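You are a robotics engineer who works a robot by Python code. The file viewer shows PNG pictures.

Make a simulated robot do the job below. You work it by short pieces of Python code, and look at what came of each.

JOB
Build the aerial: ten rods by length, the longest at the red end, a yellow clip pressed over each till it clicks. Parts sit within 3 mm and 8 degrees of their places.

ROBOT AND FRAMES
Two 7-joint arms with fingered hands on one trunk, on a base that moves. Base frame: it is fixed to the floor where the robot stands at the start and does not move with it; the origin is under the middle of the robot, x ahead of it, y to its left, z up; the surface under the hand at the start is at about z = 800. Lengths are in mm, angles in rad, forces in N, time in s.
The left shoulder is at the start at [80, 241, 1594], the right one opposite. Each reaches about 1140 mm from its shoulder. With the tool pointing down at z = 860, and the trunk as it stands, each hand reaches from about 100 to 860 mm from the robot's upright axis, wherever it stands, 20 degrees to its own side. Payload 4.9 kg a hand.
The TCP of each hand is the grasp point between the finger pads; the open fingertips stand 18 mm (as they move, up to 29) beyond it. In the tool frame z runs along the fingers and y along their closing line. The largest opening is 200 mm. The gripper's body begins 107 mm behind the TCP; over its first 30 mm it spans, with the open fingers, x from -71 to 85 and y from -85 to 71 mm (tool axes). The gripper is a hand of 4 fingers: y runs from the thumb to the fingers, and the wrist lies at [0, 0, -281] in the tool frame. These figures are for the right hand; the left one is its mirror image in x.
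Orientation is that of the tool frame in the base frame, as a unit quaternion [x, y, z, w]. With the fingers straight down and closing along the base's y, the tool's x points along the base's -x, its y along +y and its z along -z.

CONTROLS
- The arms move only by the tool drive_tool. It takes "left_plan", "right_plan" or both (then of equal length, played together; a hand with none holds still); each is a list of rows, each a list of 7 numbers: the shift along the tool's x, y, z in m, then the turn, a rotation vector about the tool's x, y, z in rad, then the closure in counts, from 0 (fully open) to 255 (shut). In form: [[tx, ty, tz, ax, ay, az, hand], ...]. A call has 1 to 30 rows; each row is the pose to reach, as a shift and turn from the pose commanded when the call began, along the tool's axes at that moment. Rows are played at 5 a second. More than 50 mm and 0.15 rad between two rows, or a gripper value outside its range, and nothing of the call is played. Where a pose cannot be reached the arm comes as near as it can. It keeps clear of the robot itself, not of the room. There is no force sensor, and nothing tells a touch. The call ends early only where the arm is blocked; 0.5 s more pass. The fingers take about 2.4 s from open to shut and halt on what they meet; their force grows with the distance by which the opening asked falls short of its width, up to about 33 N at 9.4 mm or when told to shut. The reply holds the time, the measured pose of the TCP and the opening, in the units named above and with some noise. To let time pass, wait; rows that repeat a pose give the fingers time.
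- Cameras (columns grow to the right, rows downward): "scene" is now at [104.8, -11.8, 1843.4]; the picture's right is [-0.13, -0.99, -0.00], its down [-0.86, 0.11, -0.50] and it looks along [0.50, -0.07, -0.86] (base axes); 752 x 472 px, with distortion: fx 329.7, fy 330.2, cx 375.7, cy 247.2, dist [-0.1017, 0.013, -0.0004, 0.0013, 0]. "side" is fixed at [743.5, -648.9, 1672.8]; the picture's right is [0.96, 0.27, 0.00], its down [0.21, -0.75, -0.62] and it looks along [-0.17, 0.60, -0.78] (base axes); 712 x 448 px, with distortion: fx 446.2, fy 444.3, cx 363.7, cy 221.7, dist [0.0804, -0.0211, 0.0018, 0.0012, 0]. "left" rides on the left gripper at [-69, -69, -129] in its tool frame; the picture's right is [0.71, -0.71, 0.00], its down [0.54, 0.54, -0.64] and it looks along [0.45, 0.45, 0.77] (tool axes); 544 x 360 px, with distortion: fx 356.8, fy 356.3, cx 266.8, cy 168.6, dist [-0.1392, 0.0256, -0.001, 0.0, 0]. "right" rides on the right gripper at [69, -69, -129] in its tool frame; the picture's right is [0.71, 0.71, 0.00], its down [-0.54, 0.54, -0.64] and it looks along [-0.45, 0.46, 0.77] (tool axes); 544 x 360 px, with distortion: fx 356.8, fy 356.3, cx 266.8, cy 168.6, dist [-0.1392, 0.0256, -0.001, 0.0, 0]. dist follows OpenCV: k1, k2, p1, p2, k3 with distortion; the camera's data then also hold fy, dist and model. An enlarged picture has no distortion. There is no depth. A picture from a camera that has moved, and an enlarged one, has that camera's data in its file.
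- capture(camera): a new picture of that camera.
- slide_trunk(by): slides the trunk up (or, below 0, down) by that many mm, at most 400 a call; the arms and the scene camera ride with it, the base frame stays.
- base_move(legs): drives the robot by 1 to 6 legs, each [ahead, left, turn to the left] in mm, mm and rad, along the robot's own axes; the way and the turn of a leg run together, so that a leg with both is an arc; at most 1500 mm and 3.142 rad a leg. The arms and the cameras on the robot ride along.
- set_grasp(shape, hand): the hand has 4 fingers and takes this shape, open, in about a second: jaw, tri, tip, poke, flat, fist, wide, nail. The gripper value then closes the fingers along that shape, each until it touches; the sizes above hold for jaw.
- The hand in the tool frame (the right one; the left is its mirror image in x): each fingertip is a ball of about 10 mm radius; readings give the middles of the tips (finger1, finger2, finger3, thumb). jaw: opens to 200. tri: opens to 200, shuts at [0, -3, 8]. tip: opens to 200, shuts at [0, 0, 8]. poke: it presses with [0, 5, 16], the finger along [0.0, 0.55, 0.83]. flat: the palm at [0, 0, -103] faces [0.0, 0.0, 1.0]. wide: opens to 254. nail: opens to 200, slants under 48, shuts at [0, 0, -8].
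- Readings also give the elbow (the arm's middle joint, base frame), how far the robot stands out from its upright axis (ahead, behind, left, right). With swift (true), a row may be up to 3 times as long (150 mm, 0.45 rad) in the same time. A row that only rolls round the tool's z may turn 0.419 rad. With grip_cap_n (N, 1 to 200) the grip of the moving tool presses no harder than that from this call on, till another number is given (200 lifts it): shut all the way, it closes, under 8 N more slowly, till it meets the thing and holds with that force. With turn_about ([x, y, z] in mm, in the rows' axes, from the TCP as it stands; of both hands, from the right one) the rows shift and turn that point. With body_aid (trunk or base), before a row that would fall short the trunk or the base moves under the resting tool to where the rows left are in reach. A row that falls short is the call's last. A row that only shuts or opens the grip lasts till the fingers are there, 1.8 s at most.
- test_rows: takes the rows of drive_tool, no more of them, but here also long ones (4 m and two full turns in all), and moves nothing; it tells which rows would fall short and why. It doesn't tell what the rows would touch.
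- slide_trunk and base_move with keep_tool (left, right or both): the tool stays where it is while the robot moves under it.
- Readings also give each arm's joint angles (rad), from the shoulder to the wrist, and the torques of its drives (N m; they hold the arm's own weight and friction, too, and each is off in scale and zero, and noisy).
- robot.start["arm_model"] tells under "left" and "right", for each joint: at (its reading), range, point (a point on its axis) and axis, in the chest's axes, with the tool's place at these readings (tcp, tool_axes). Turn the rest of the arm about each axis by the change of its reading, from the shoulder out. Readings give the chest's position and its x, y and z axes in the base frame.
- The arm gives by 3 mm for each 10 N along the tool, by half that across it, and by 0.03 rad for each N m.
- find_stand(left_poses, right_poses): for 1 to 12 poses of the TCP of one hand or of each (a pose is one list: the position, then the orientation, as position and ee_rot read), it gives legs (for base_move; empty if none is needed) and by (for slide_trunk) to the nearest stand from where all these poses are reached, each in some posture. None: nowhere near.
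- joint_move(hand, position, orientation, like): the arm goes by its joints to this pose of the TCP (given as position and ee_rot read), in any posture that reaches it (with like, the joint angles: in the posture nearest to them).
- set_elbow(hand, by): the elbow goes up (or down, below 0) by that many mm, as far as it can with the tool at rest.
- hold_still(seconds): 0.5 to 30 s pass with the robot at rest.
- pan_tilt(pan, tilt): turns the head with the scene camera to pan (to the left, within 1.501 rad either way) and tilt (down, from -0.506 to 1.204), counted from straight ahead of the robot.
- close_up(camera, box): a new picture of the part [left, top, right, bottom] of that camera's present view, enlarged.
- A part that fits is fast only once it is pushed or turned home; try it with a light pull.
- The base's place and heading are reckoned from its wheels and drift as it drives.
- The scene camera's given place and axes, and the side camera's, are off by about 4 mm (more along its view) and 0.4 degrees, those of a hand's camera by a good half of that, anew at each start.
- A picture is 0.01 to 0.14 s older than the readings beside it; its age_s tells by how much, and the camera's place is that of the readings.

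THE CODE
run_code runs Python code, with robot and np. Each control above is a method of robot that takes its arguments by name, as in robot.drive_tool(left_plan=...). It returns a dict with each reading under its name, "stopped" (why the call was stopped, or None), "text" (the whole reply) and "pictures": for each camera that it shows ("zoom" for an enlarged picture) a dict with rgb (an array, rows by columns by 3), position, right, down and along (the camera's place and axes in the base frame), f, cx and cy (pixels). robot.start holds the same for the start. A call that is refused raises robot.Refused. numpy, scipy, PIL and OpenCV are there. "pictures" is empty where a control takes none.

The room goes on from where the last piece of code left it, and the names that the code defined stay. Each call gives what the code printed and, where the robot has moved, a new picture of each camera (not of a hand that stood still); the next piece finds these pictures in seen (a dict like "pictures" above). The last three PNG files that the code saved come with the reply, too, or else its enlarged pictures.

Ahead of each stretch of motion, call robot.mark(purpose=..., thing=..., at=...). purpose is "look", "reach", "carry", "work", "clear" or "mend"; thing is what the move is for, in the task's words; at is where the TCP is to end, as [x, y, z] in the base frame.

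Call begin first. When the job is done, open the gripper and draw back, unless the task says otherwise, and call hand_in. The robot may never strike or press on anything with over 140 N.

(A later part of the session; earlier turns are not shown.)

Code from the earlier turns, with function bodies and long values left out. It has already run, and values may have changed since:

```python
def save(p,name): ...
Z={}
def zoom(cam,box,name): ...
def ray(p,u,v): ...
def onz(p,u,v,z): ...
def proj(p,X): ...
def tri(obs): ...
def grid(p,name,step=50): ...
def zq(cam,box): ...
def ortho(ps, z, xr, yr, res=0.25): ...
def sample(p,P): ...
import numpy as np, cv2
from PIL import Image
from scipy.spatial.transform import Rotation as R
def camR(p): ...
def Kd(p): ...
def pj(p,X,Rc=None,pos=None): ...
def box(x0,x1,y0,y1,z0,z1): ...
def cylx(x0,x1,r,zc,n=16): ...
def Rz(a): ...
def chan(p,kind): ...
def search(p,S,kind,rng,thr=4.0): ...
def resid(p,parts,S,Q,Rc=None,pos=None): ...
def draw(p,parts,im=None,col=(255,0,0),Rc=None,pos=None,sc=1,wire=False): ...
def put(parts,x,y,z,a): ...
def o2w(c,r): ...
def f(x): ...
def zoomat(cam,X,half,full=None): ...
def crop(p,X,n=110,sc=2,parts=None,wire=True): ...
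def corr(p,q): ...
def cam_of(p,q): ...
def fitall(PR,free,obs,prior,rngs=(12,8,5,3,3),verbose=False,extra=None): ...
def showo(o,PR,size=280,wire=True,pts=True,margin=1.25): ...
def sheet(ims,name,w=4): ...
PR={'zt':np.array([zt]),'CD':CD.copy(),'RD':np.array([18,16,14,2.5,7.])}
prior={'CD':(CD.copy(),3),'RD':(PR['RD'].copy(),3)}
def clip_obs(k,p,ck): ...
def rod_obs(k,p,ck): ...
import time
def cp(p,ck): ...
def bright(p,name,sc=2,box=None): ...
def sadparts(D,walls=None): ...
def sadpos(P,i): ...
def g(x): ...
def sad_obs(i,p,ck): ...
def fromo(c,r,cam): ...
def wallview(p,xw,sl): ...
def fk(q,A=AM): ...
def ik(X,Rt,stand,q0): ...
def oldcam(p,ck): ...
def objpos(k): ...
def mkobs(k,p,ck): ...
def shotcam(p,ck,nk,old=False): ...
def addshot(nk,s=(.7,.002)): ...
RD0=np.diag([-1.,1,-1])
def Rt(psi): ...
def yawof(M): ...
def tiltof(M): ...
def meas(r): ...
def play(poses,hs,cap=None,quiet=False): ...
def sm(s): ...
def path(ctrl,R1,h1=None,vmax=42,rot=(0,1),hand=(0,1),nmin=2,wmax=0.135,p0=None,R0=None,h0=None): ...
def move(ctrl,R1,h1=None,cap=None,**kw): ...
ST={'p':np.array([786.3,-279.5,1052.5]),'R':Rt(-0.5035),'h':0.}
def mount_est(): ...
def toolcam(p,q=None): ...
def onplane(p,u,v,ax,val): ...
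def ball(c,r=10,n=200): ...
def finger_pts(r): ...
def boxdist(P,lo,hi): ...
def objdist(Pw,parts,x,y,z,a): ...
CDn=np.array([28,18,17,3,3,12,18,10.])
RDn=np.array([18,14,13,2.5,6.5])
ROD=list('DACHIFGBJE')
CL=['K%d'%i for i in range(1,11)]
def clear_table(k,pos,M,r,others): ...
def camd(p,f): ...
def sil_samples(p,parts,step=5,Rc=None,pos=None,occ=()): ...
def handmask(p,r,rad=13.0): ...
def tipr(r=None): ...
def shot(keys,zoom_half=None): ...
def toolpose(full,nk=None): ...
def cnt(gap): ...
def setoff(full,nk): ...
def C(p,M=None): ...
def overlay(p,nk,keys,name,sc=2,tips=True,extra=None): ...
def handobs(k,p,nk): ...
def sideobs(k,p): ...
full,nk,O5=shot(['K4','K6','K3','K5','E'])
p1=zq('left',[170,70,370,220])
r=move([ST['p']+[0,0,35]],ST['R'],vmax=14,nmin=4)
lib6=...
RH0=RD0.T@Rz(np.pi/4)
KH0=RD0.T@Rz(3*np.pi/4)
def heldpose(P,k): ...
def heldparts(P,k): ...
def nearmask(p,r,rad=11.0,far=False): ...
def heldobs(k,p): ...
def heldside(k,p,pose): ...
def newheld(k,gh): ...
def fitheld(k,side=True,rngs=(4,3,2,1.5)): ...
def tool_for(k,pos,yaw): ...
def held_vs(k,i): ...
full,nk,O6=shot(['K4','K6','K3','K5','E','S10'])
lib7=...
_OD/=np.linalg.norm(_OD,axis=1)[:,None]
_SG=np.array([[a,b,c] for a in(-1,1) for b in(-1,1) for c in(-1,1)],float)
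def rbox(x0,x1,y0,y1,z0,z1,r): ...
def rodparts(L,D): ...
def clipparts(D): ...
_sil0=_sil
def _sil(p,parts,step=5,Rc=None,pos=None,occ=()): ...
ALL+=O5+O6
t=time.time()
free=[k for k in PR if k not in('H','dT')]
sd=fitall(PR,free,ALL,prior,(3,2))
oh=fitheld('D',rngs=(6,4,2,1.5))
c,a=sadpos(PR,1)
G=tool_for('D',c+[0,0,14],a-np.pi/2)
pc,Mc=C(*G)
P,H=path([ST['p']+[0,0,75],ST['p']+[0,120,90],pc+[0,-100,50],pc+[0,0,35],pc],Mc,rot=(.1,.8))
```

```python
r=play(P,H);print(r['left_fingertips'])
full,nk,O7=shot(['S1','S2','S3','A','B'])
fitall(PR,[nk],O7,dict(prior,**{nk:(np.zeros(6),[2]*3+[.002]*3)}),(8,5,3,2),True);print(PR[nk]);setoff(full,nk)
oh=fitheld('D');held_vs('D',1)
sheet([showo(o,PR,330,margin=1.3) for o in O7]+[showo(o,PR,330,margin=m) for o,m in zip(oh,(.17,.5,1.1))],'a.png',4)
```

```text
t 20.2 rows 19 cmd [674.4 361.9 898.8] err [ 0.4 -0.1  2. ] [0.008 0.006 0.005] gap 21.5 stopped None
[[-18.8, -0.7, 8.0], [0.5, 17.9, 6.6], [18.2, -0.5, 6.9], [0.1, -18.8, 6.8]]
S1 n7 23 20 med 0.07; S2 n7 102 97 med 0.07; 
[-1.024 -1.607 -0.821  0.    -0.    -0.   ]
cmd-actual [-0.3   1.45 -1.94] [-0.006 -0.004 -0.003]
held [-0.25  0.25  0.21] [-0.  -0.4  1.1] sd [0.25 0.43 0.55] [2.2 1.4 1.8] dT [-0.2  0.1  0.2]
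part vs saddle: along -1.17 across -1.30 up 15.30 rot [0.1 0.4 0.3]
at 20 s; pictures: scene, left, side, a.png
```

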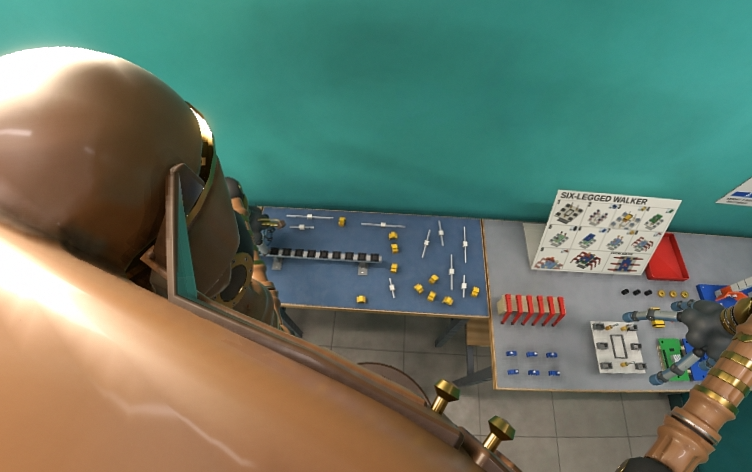

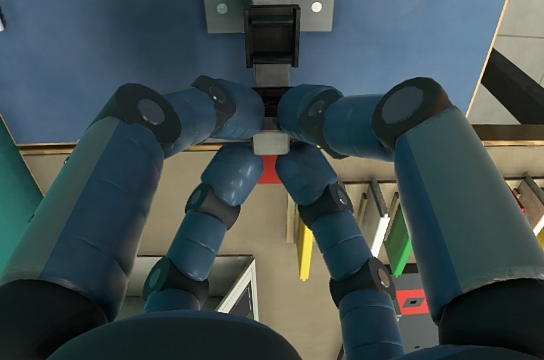

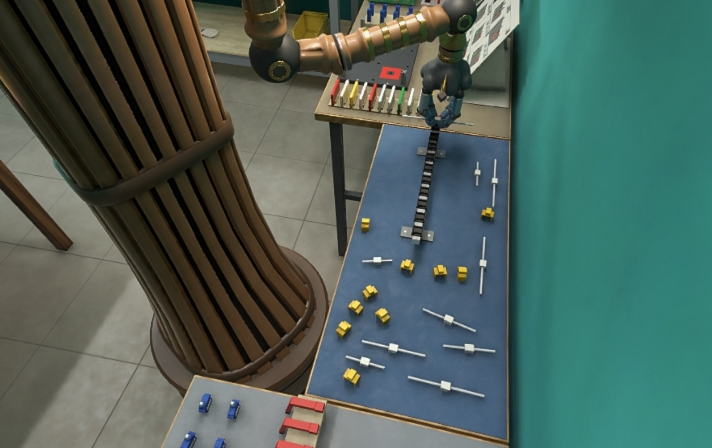

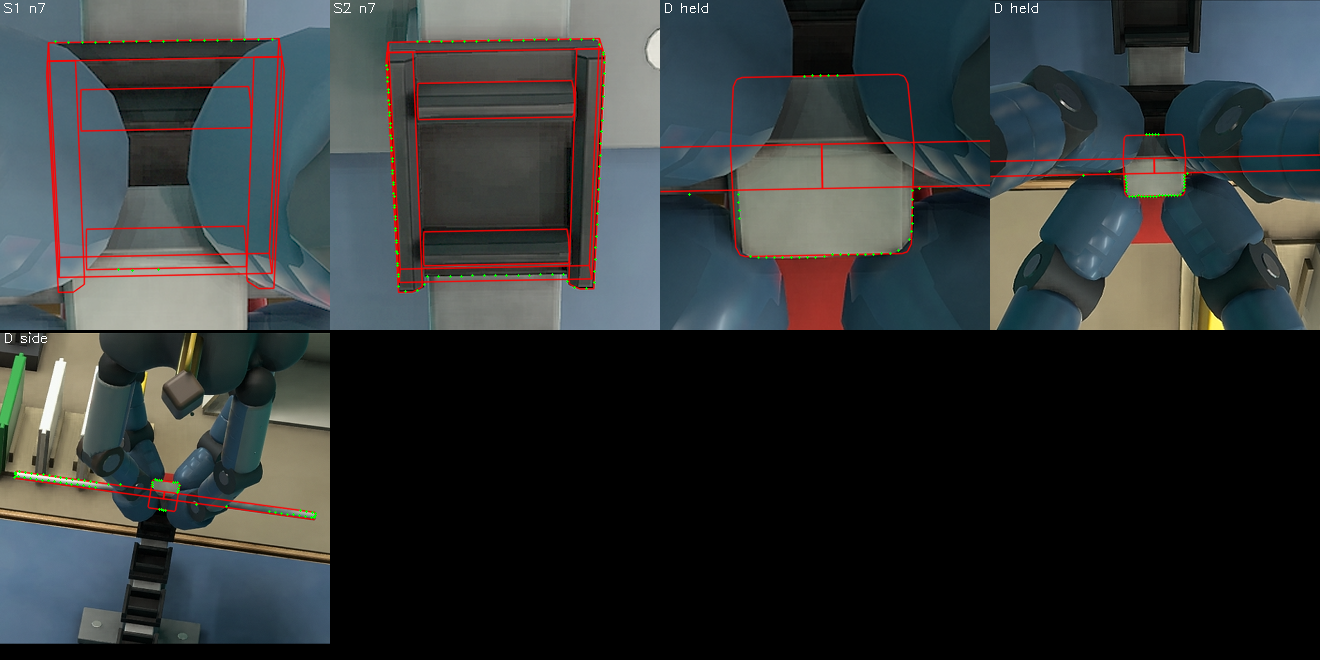

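```python
lib8=r'''
def locate(keys,rngs=(8,5,3,2),sp=2.,verbose=False,more=None):
    full,nk,O=shot(keys)
    if more: O+=more(nk)
    O=[o for o in O]
    fitall(PR,[nk],O,dict(prior,**{nk:(np.zeros(6),[sp]*3+[.0015]*3)}),rngs,verbose)
    print(nk,PR[nk][:3].round(2),[(o['name'].split()[0],len(o['r']),round(float(np.median(np.abs(o['r']))),2) if len(o['r']) else -1) for o in O]);setoff(full,nk)
    ST['full'],ST['nk'],ST['O']=full,nk,O;return O
def goal_on(k,i,up):
    c,a=sadpos(PR,i);return tool_for(k,c+[0,0,up],a if k[0]=='K' else a-np.pi/2)
'''
open('lib8.py','w').write(lib8);exec(lib8)
pc,Mc=C(*goal_on('D',1,6.2))
r=move([pc+[0,0,4],pc],Mc,vmax=6,nmin=3)
O8=locate(['S1','S2']);oh=fitheld('D');held_vs('D',1)
sheet([showo(o,PR,330,margin=1.3) for o in O8]+[showo(o,PR,330,margin=m) for o,m in zip(oh,(.17,.5))],'a.png',4)
save(zoomat('side',sadpos(PR,1)[0],40),'b.png')
```

```text
t 21.1 rows 3 cmd [672.9 363.  889.7] err [-0.1  0.8  2.5] [ 0.001  0.004 -0.   ] gap 21.5 stopped None
n8c_left [-1.38 -0.45  0.27] [('S1', 10, 0.04), ('S2', 106, 0.07)]
cmd-actual [-0.63  0.41 -1.99] [ 0.001 -0.004  0.   ]
held [-0.23  0.24  0.3 ] [-0.  -0.4  1.1] sd [0.25 0.43 0.55] [2.2 1.4 1.8] dT [-0.1  0.4  0.5]
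part vs saddle: along 0.87 across -0.43 up 6.33 rot [-0.4 -0.  -0.1]
at 21 s; pictures: scene, left, side, a.png, b.png
```

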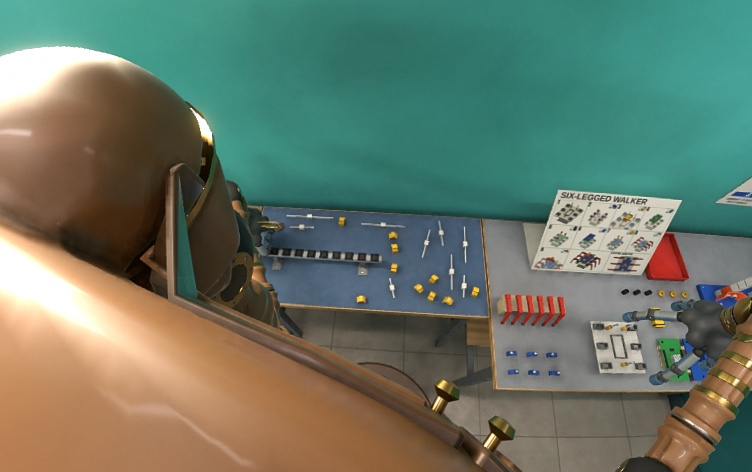

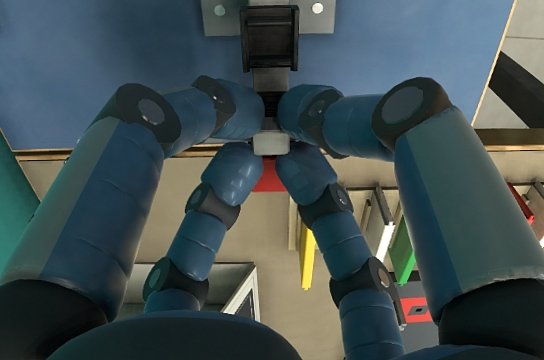

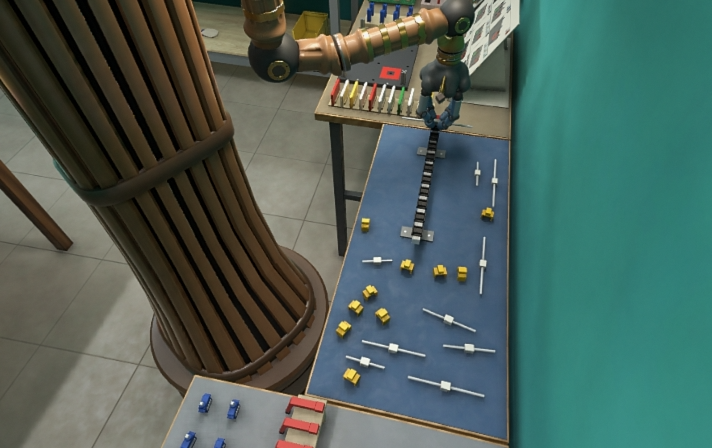

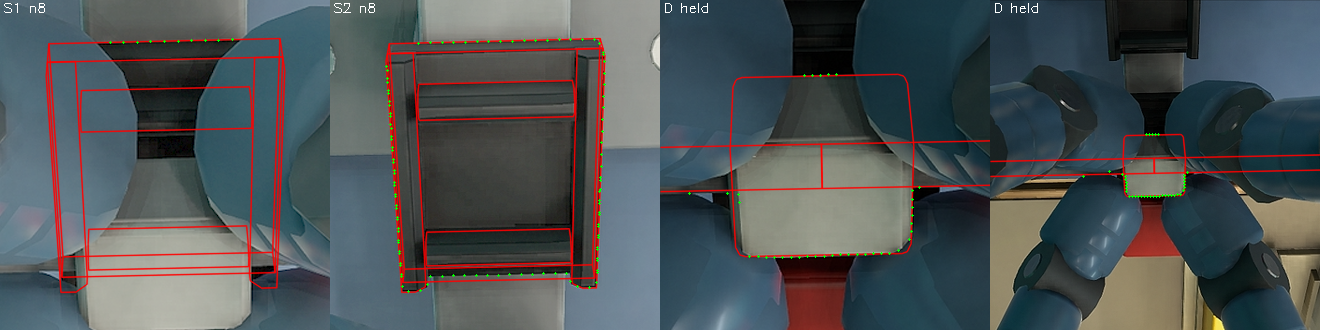

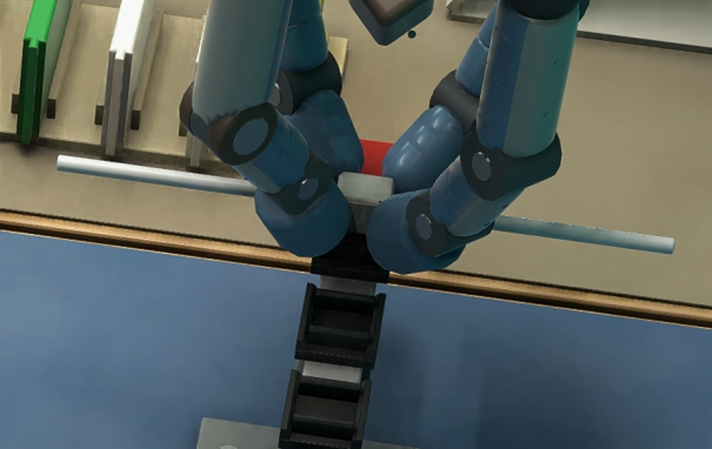

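```python
pc,Mc=C(*goal_on('D',1,2.0))
r=move([pc+[0,0,3.5],pc],ST['R'],vmax=4,nmin=3);print(r['left_fingertips'])
O9=locate(['S1','S2']);oh=fitheld('D');held_vs('D',1)
sheet([showo(o,PR,330,margin=1.3) for o in O9]+[showo(o,PR,330,margin=m) for o,m in zip(oh,(.17,.5))],'a.png',4)
save(zoomat('side',sadpos(PR,1)[0],40),'b.png')
```

```text
t 22.0 rows 3 cmd [672.5 362.  885.3] err [-0.6  1.3  4. ] [ 0.001  0.004 -0.   ] gap 21.6 stopped None
[[-18.5, 0.1, 6.3], [0.5, 17.9, 6.6], [18.2, -0.5, 6.9], [0.1, -18.8, 6.8]]
n9c_left [-1.12 -0.62  0.07] [('S1', 6, 0.01), ('S2', 113, 0.08)]
cmd-actual [-0.4   0.55 -2.94] [ 0.001 -0.001 -0.   ]
held [-0.27  0.4   0.36] [ 0.1 -0.3  1.2] sd [0.25 0.43 0.55] [2.2 1.4 1.8] dT [-0.1  0.3  0.3]
part vs saddle: along -0.07 across 0.25 up 3.01 rot [-0.3 -0.  -0.1]
at 22 s; pictures: scene, left, side, a.png, b.png
```

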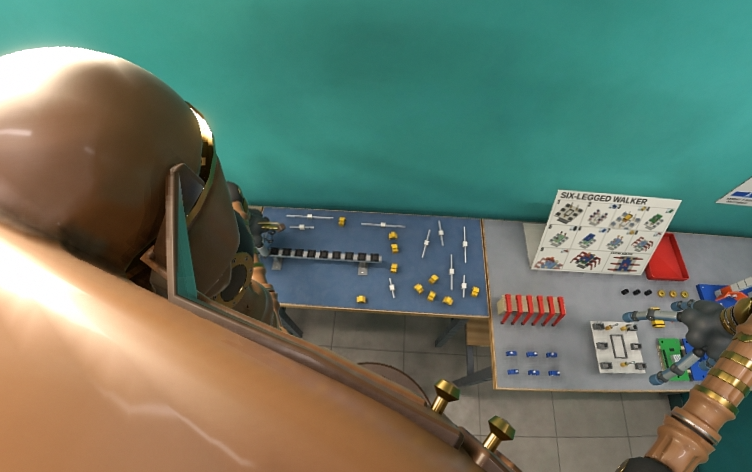

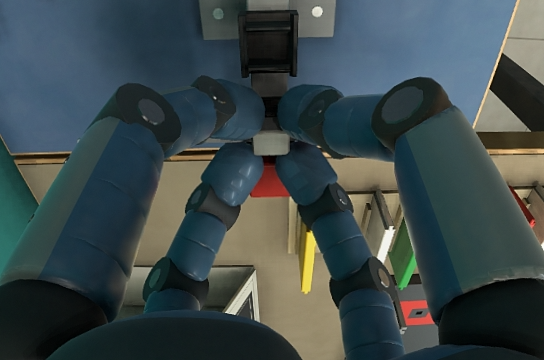

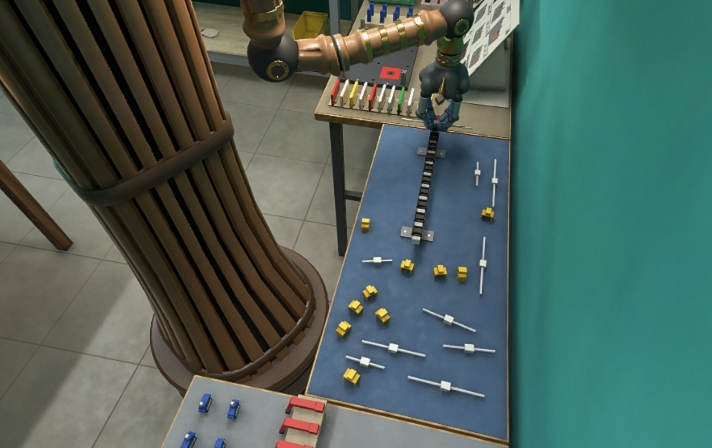

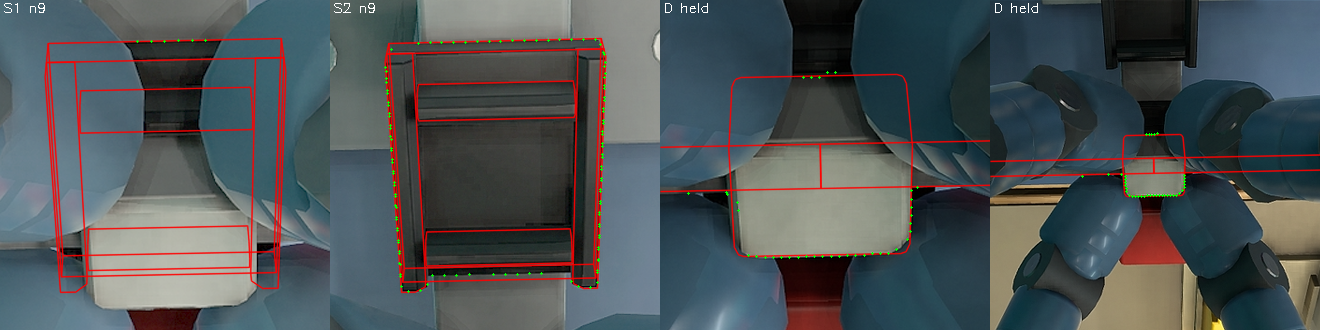

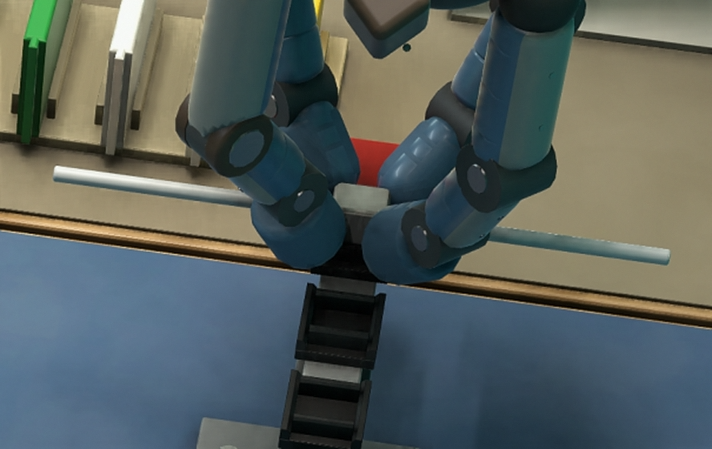

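```python
lib9=r'''
def seatparts(P,k,i):
    c,a=sadpos(P,i);h=P['seat'];yaw=a if k[0]=='K' else a-np.pi/2
    M=Rz(yaw)@R.from_rotvec(h[3:]).as_matrix();parts=clipparts(P['CD']) if k[0]=='K' else rodparts(P[k][3],P['RD'])
    return [V@M.T+c+Rz(a)@h[:3] for V in parts]
def fitseat(k,i,nk,up0=0.,hand=True,side=True,rngs=(6,4,2,1.5),sp=(.5,.5,3)):
    PR['seat']=np.array([0,0,up0,0,0,0.]);prior['seat']=(PR['seat'].copy(),list(sp)+[.05,.05,.05]);obs=[];kind='yellow' if k[0]=='K' else 'white'
    X=sadpos(PR,i)[0]+[0,0,8]
    if hand:
        for half in ((60,150) if k[0]!='K' else (70,)):
            p=zoomat('left',X,half,{'left':ST['full']});nearmask(p,tipr(),far=ST['act'][0][2]-X[2]>17)
            obs.append(dict(name=k+' seat',p=p,deps=['seat'],kind=kind,thr=3,step=1.,cam=shotcam(p,'c_left',nk),parts=lambda P:seatparts(P,k,i)))
    if side:
        p=zoomat('side',X,58);obs.append(dict(name=k+' side',p=p,deps=['seat'],kind=kind,thr=5,cam=oldcam(p,'c_side'),parts=lambda P:seatparts(P,k,i)))
    sd=fitall(PR,['seat'],obs,prior,rngs)
    print('seat',k,i,PR['seat'][:3].round(2),np.degrees(PR['seat'][3:]).round(1),'sd',sd['seat'][:3].round(2));return obs
'''
open('lib9.py','w').write(lib9);exec(lib9)
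robot.mark(purpose='clear',thing='longest rod',at=list(map(float,ST['p']+[0,0,50])))
r=play([(ST['p']+[0,0,.8],ST['R'])]*2,[cnt(33)]*2);print(r['left_fingertips'])
O10=locate(['S1','S2']);os_=fitseat('D',1,ST['nk'])
sheet([showo(o,PR,450,margin=m) for o,m in zip(os_,(.2,.6,1.1))],'a.png',3)
save(zoomat('side',sadpos(PR,1)[0],40),'b.png');save(os_[0]['p'],'c.png')
```

```text
t 23.6 rows 2 cmd [672.5 362.  886.1] err [-0.6  1.1  1.5] [ 0.001  0.004 -0.   ] gap 33.0 stopped None
[[-26.2, -0.7, 8.3], [-0.2, 26.0, 8.2], [25.7, 0.1, 7.5], [0.4, -26.0, 7.8]]
n10c_left [-0.6 -0.9 -0.4] [('S1', 24, 0.09), ('S2', 109, 0.09)]
cmd-actual [-0.04  0.28 -0.68] [-0.001 -0.003 -0.001]
seat D 1 [ 0.    0.17 -0.06] [ 1.2  0.2 -0.4] sd [0.38 0.21 0.44]
at 24 s; pictures: scene, left, side, a.png, b.png, c.png
```

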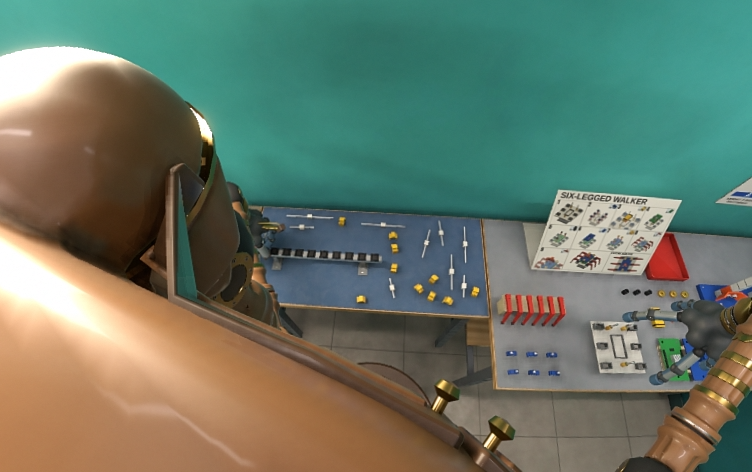

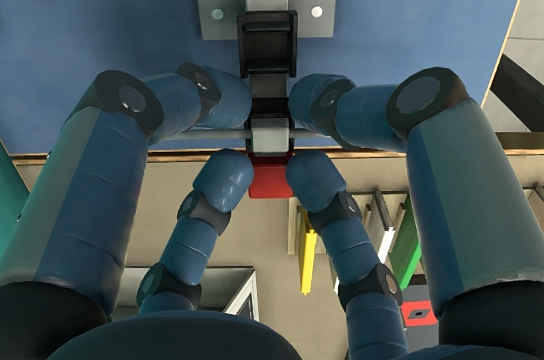

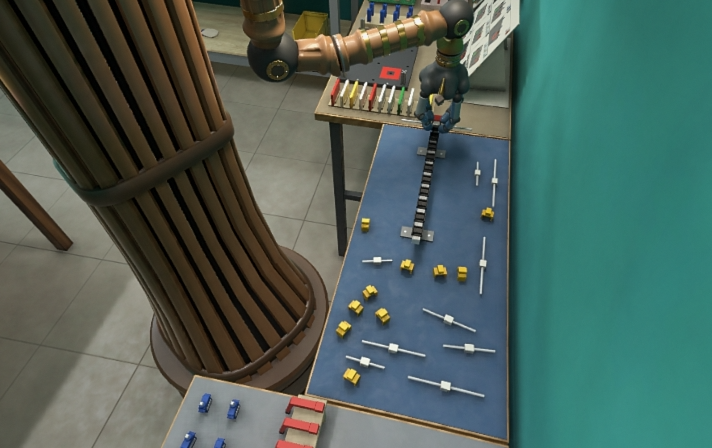

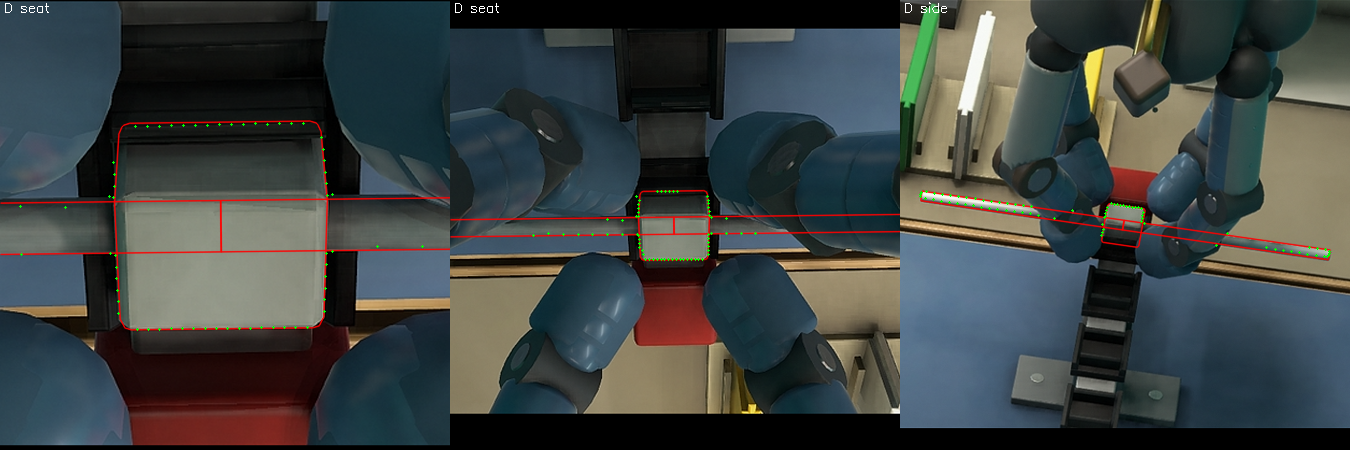

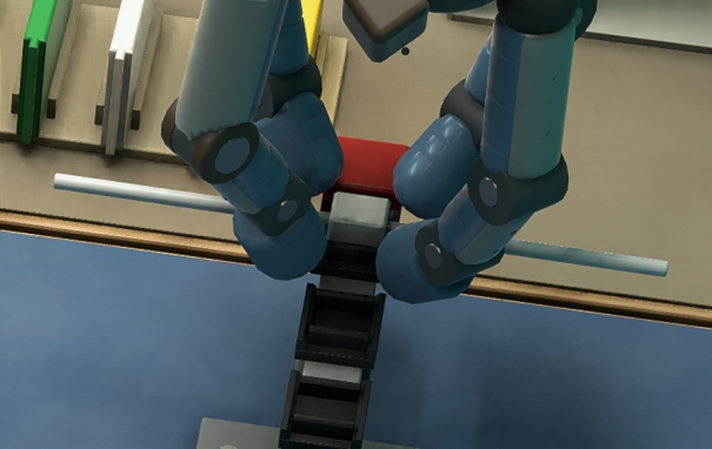

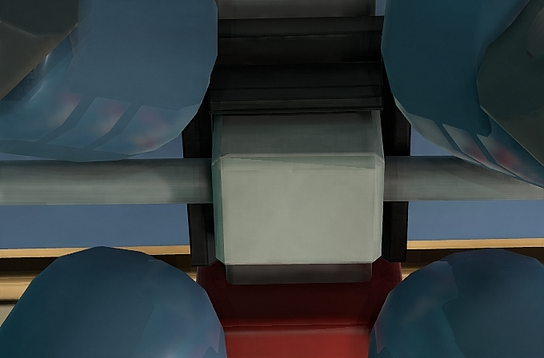

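```python
lib10=r'''
def gap2r(g): return np.interp(g,[0,16,34,200],[10,13.6,27,110])
def bb(parts): return [(V.min(0),V.max(0)) for V in parts]
def world(skip=()):
    W=[]
    for k in ONT:
        if k in skip: continue
        W.append((k,bb(clipparts(CDn) if k[0]=='K' else rodparts(PR[k][3],RDn)),np.r_[PR[k][:2],PR['zt'][0]],PR[k][2]))
    b=PR['boom'];W.append(('boom',bb([box(-213,215,-9,9,-22,-4),box(-203,203,-12.5,12.5,-4,3),box(210,235,-12,12,-25,-1),box(-178,-146,-40,40,-70,-61),box(105,145,-40,40,-70,-61)]),b[:3],b[3]))
    for k,i in PLACED.items():
        if k in skip: continue
        c,a=sadpos(PR,i);W.append((k,bb(clipparts(CDn) if k[0]=='K' else rodparts(PR[k][3],RDn)),c,a if k[0]=='K' else a-np.pi/2))
    return W
def check(P,H,held=None,skip=(),lim=6,dp=None,r0=None):
    W=world(tuple(skip)+((held,) if held else ()));res={}
    dp=ST['dp'] if dp is None else dp
    pts=[(ST['p'],ST['R'])]+list(P);hs=[ST['h']]+list(H)
    if held:
        hp,hR=heldpose(PR,held)
        if held[0]=='K': Q=np.array([[x,y,0] for x in(-14,14) for y in(-9,0,9)])
        else: Q=np.array([[x,0,4] for x in np.linspace(-1,1,25)*PR[held][3]/2]+[[x,y,0] for x in(-9,9) for y in(-7,7)])
        Q=Q@hR.T+hp
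    for j in range(len(pts)-1):
        w=R.from_matrix(pts[j+1][1]@pts[j][1].T).as_rotvec()
        for t in np.linspace(0,1,7)[1:]:
            p=pts[j][0]*(1-t)+pts[j+1][0]*t-dp;M=R.from_rotvec(w*t).as_matrix()@pts[j][1]
            r=r0 or gap2r(200*(1-(hs[j]*(1-t)+hs[j+1]*t)/255))
            F=finger_pts(r)@M.T+p;sets=[('',F,10)]+([('held:',Q@M.T+p,0)] if held else [])
            for tag,X,rad in sets:
                for k,B,c,a in W:
                    if k!='boom' and np.linalg.norm(c[:2]-p[:2])>230: continue
                    L=(X-c)@Rz(a);d=min(boxdist(L,lo,hi).min() for lo,hi in B)-rad
                    if d<lim and d<res.get(tag+k,(99,))[0]: res[tag+k]=(round(float(d),1),j+1)
                d=(928-0.06*X[:,1]-X[:,0]).min()-rad
                if d<25 and d<res.get(tag+'wall',(99,))[0]: res[tag+'wall']=(round(float(d),1),j+1)
            # palm lobes, camera and wrist against the wall
            for X,rad in [(np.array([[52,0,-125],[-52,0,-125],[0,52,-125],[0,-52,-125]]),24),(np.array([[-69,-69,-135]]),22),(np.array([[0,0,-281]]),48)]:
                X=X@M.T+p;d=(928-0.06*X[:,1]-X[:,0]).min()-rad
                if d<25 and d<res.get('body wall',(99,))[0]: res['body wall']=(round(float(d),1),j+1)
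    print('rows',len(P),'clearance',res);return res
def nearest(psi,period,ref):
    return psi+period*np.round((ref-psi)/period)
def grasp_pose(k,gh,tilt=0.,ref=None):
    psi=PR[k][2]-(3*np.pi/4 if k[0]=='K' else np.pi/4)
    psi=nearest(psi,np.pi,np.radians(-80) if ref is None else ref)
    M=Rt(psi)
    if tilt:
        ax=np.array([-0.06,1,0]);ax/=np.linalg.norm(ax)      # lean away from the wall
        M=R.from_rotvec(-ax*np.radians(tilt)).as_matrix()@M
    c=np.r_[PR[k][:2],PR['zt'][0]+gh];return c-M@[0,0,8],M
def transfer(pc,Mc,h1=None,zc=935,up0=40,up1=45,hand=(.15,.6),rot=(.15,.8),vmax=44):
    p0=ST['p'];d=pc-p0;d[2]=0;L=np.linalg.norm(d);e=d/max(L,1e-6)
    z0=max(zc,p0[2]+up0);z1=max(zc,pc[2]+up1)
    ctrl=[np.r_[p0[:2],(p0[2]+z0)/2+10],np.r_[p0[:2],z0+8],np.r_[(p0+d*.3)[:2],max(z0,z1)+5],np.r_[(p0+d*.7)[:2],max(z0,z1)+5],np.r_[pc[:2],z1+8],np.r_[pc[:2],(pc[2]+z1)/2+10],pc]
    return path(ctrl,Mc,h1,hand=hand,rot=rot,vmax=vmax)
'''
open('lib10.py','w').write(lib10);exec(lib10)
ONT=set(ROD+CL)-{'D'};PLACED={'D':1}
DP_T=np.array([1.2,.4,-.5]);DP_B=np.array([-.3,.5,-1.4])
k='K2';G=grasp_pose(k,14.0);print(np.degrees(yawof(G[1])))
P,H=transfer(G[0]+DP_T,G[1],cnt(38),zc=925)
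print(np.array([p for p,_ in P]).round(0).tolist())
check(P,H,dp=DP_T*0+[.5,.4,-.7])
```

```text
-35.676416842541286
[[673.0, 362.0, 898.0], [673.0, 360.0, 916.0], [679.0, 341.0, 929.0], [689.0, 312.0, 932.0], [699.0, 280.0, 932.0], [711.0, 244.0, 932.0], [724.0, 205.0, 931.0], [737.0, 165.0, 931.0], [751.0, 124.0, 931.0], [764.0, 83.0, 931.0], [777.0, 43.0, 932.0], [790.0, 4.0, 931.0], [802.0, -32.0, 926.0], [810.0, -58.0, 907.0], [813.0, -65.0, 878.0], [813.0, -66.0, 853.0], [813.0, -66.0, 834.0], [813.0, -66.0, 823.0]]
rows 18 clearance {'boom': (1.5, 1), 'D': (4.2, 1), 'K2': (2.6, 18)}
at 24 s; pictures: none, as the robot has not moved
```

```python
robot.mark(purpose='reach',thing='yellow clip',at=list(map(float,G[0])))
r=play(P,H);print(r['left_fingertips'])
O11=locate(['K2','K3','K1','C','F','K4']);print('to goal',(G[0]-ST['act'][0]).round(2),R.from_matrix(G[1]@ST['act'][1].T).as_rotvec())
zoom('left',[170,70,370,220],'f2');overlay(Z['f2'],ST['nk'],['K2'],'a.png')
```

```text
t 27.7 rows 18 cmd [813.  -65.9 822.8] err [-0.7  0.3  0.8] [0.003 0.003 0.003] gap 38.3 stopped None
[[-27.6, 0.1, 7.9], [0.9, 28.4, 8.6], [28.2, -0.5, 7.8], [-0.2, -29.2, 7.6]]
n11c_left [-0.21 -0.22  0.85] [('K2', 58, 0.08), ('K3', 18, 0.07), ('K1', 0, -1), ('C', 15, 0.06), ('K4', 29, 0.14)]
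cmd-actual [ 1.15  0.39 -0.21] [-0.003  0.002  0.001]
to goal [-0.05 -0.01  0.29] [-0.003  0.002  0.001]
at 28 s; pictures: scene, left, side, f2.png, a.png
```

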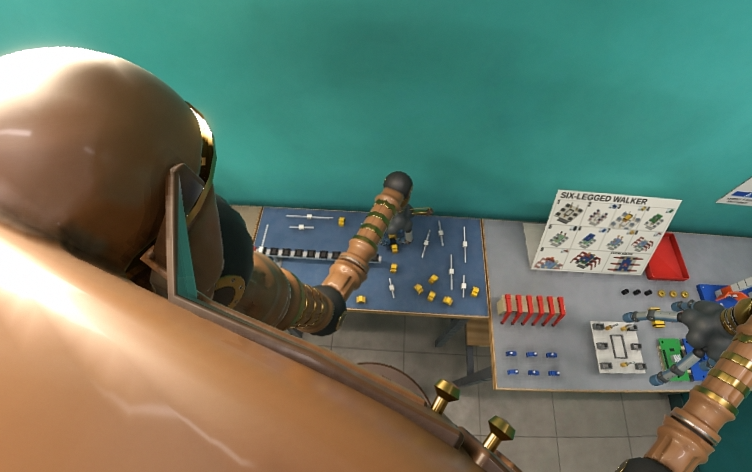

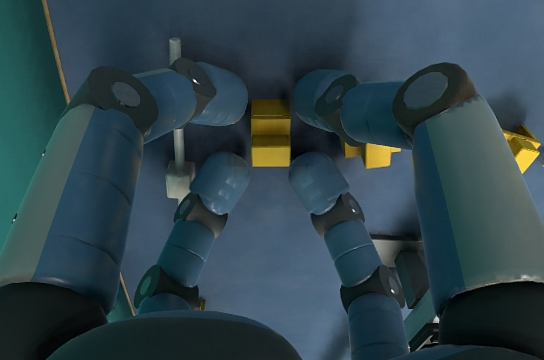

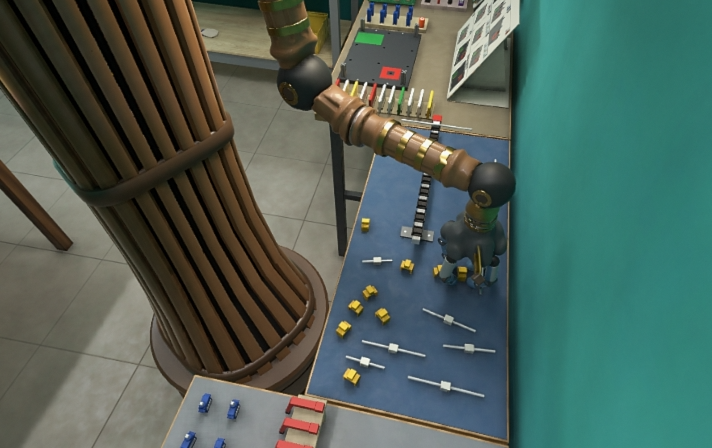

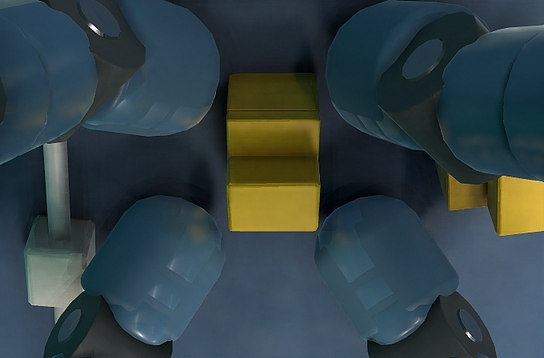

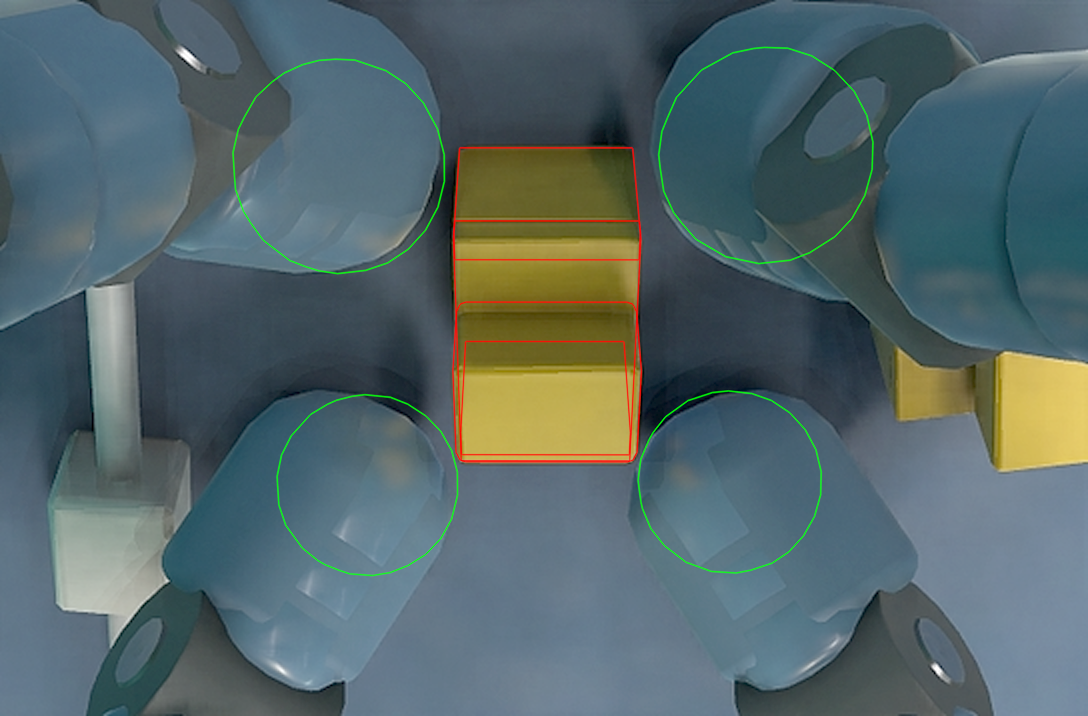

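```python
pc=ST['p']+[0.3,0,0.2]
r=play([(pc,ST['R'])]*3,[cnt(25)]*3,cap=6);print(r['left_fingertips'])
O=locate(['K3','C','K4'])
newheld('K2',14.0);oh=fitheld('K2',side=False)
sheet([showo(o,PR,500,margin=m) for o,m in zip(oh,(1.5,2.5))],'a.png',2)
```

```text
t 29.0 rows 3 cmd [813.3 -65.9 823. ] err [-0.7  0.1  0.9] [0.003 0.001 0.003] gap 29.7 stopped None
[[-22.7, -0.2, 8.1], [-0.7, 23.6, 6.3], [23.3, -0.5, 7.1], [0.2, -23.2, 7.5]]
n12c_left [-0.17 -0.13  0.83] [('K3', 14, 0.03), ('C', 13, 0.11), ('K4', 35, 0.11)]
cmd-actual [ 1.16  0.51 -0.32] [-0.003  0.003  0.001]
held [ 0.06 -0.6   0.04] [ 0.   0.2 -1.4] sd [0.67 0.18 0.65] [1.1 2.3 1.1] dT [0. 0. 0.]
at 29 s; pictures: scene, left, side, a.png
```

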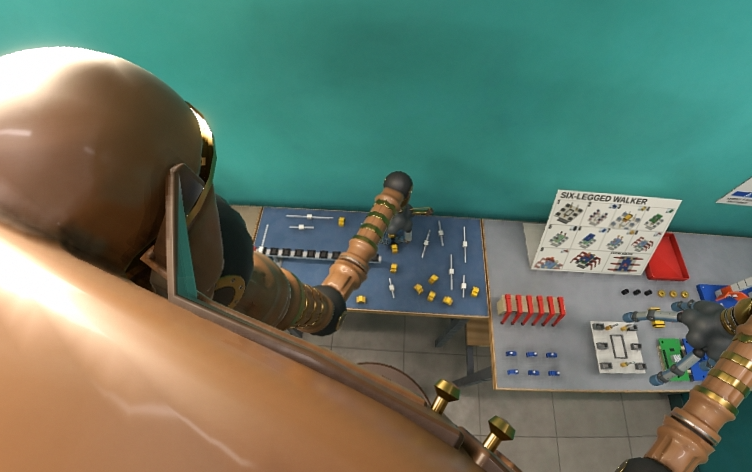

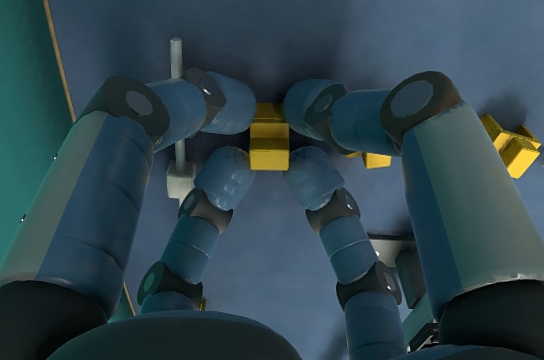

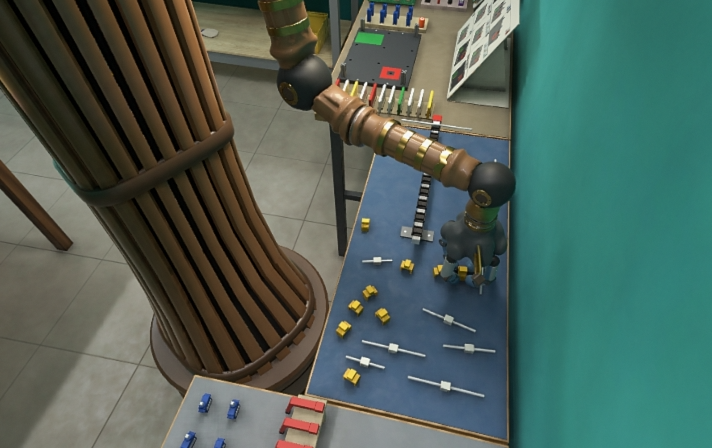

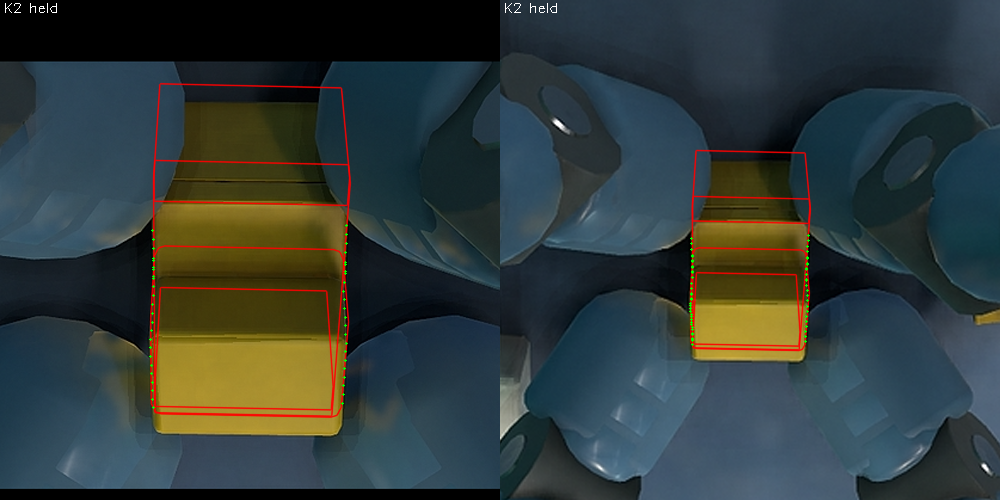

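```python
def newheld(k,gh):
    ST['gh']=gh;ST['held']=k;PR['H']=np.zeros(6);PR['dT']=np.zeros(3)
    prior['H']=(np.zeros(6),[2,.7,.7,.04,.04,.05] if k[0]=='K' else [.7,1,.7,.04,.04,.05]);prior['dT']=(np.zeros(3),1.)
newheld('K2',14.0);oh=fitheld('K2',side=False,rngs=(9,7,4,2,1.5))
sheet([showo(o,PR,500,margin=m) for o,m in zip(oh,(1.5,2.5))],'a.png',2)
save(zoomat('side',objpos('K2'),40),'b.png');save(zoomat('scene',objpos('K2'),40,seen),'c.png')
```

```text
held [ 1.88 -0.64  0.63] [-0.  -0.2 -1.3] sd [0.46 0.17 0.56] [1.  0.9 0.9] dT [0. 0. 0.]
at 29 s; pictures: a.png, b.png, c.png
```

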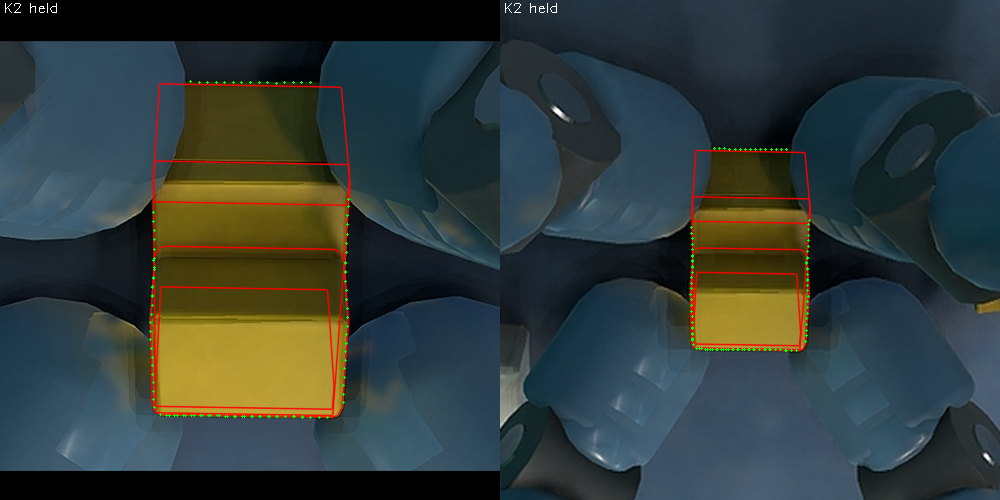

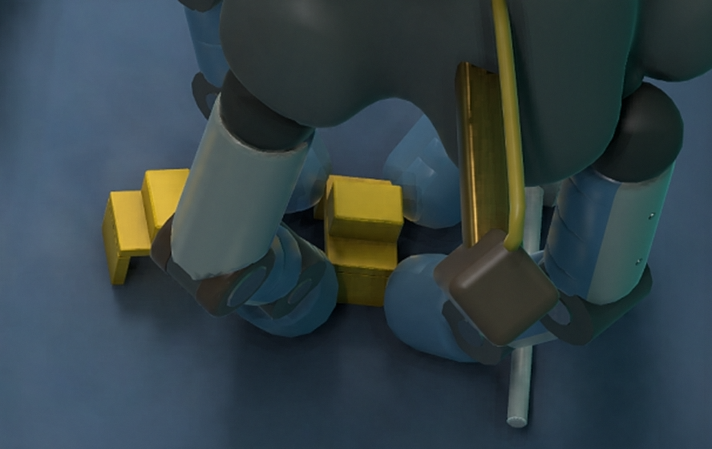

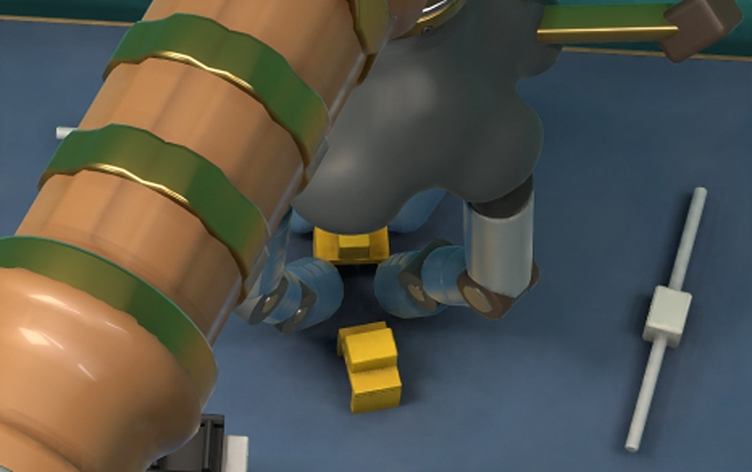

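```python
def newheld(k,gh):
    ST['gh']=gh;ST['held']=k;PR['dT']=np.zeros(3)
    p,M=ST['act'];c=p+M@[0,0,8];a=PR[k][2];a=nearest(a,np.pi,yawof(M)+(3*np.pi/4 if k[0]=='K' else np.pi/4))
    B=KH0 if k[0]=='K' else RH0
    w=R.from_matrix((M@B).T@Rz(a)).as_rotvec()
    d=(M@B).T@(np.r_[PR[k][:2],PR['zt'][0]+gh]-c)
    PR['H']=np.r_[0,0,d[2]+.2,w];prior['H']=(PR['H'].copy(),[2,.7,.4,.03,.03,.05] if k[0]=='K' else [.7,1,.4,.03,.03,.05]);prior['dT']=(np.zeros(3),1.)
newheld('K2',14.0);oh=fitheld('K2',side=False,rngs=(9,7,4,2,1.5))
ONT.discard('K2')
G=goal_on('K2',1,9.0);P,H=transfer(G[0]+DP_B,G[1],zc=940,up1=40)
check(P,H,held='K2',dp=np.array([.4,.4,-1]),r0=23.2)
robot.mark(purpose='carry',thing='yellow clip',at=list(map(float,goal_on('K2',1,0)[0])))
r=play(P,H);print(r['left_fingertips'])
O=locate(['S1','S2']);oh=fitheld('K2');held_vs('K2',1)
sheet([showo(o,PR,330,margin=1.3) for o in O]+[showo(o,PR,330,margin=m) for o,m in zip(oh,(1.5,2.5,2.5))],'a.png',3)
```

```text
held [ 2.08 -0.6   0.4 ] [ 0.1 -0.2 -1.1] sd [0.33 0.17 0.37] [1.  0.9 0.9] dT [0. 0. 0.]
rows 19 clearance {'D': (3.4, 19), 'held:boom': (5.6, 19)}
t 33.3 rows 19 cmd [672.1 360.2 896.6] err [-0.8  0.5  2.5] [0.003 0.004 0.002] gap 29.7 stopped None
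[[-21.9, -1.0, 6.8], [-0.5, 24.7, 6.9], [22.7, 0.1, 6.9], [-0.3, -23.6, 6.7]]
n13c_left [-1.04  0.26 -0.45] [('S1', 22, 0.02), ('S2', 97, 0.09)]
cmd-actual [ 0.17  0.27 -1.58] [-0.004 -0.001 -0.003]
held [ 2.77 -0.43  0.42] [-0.9 -0.1 -1.5] sd [0.33 0.12 0.37] [0.8 0.9 0.7] dT [-0.1  0.1  0.2]
part vs saddle: along 1.02 across 0.42 up 9.21 rot [-0.9 -0.2 -0.3]
at 33 s; pictures: scene, left, side, a.png
```

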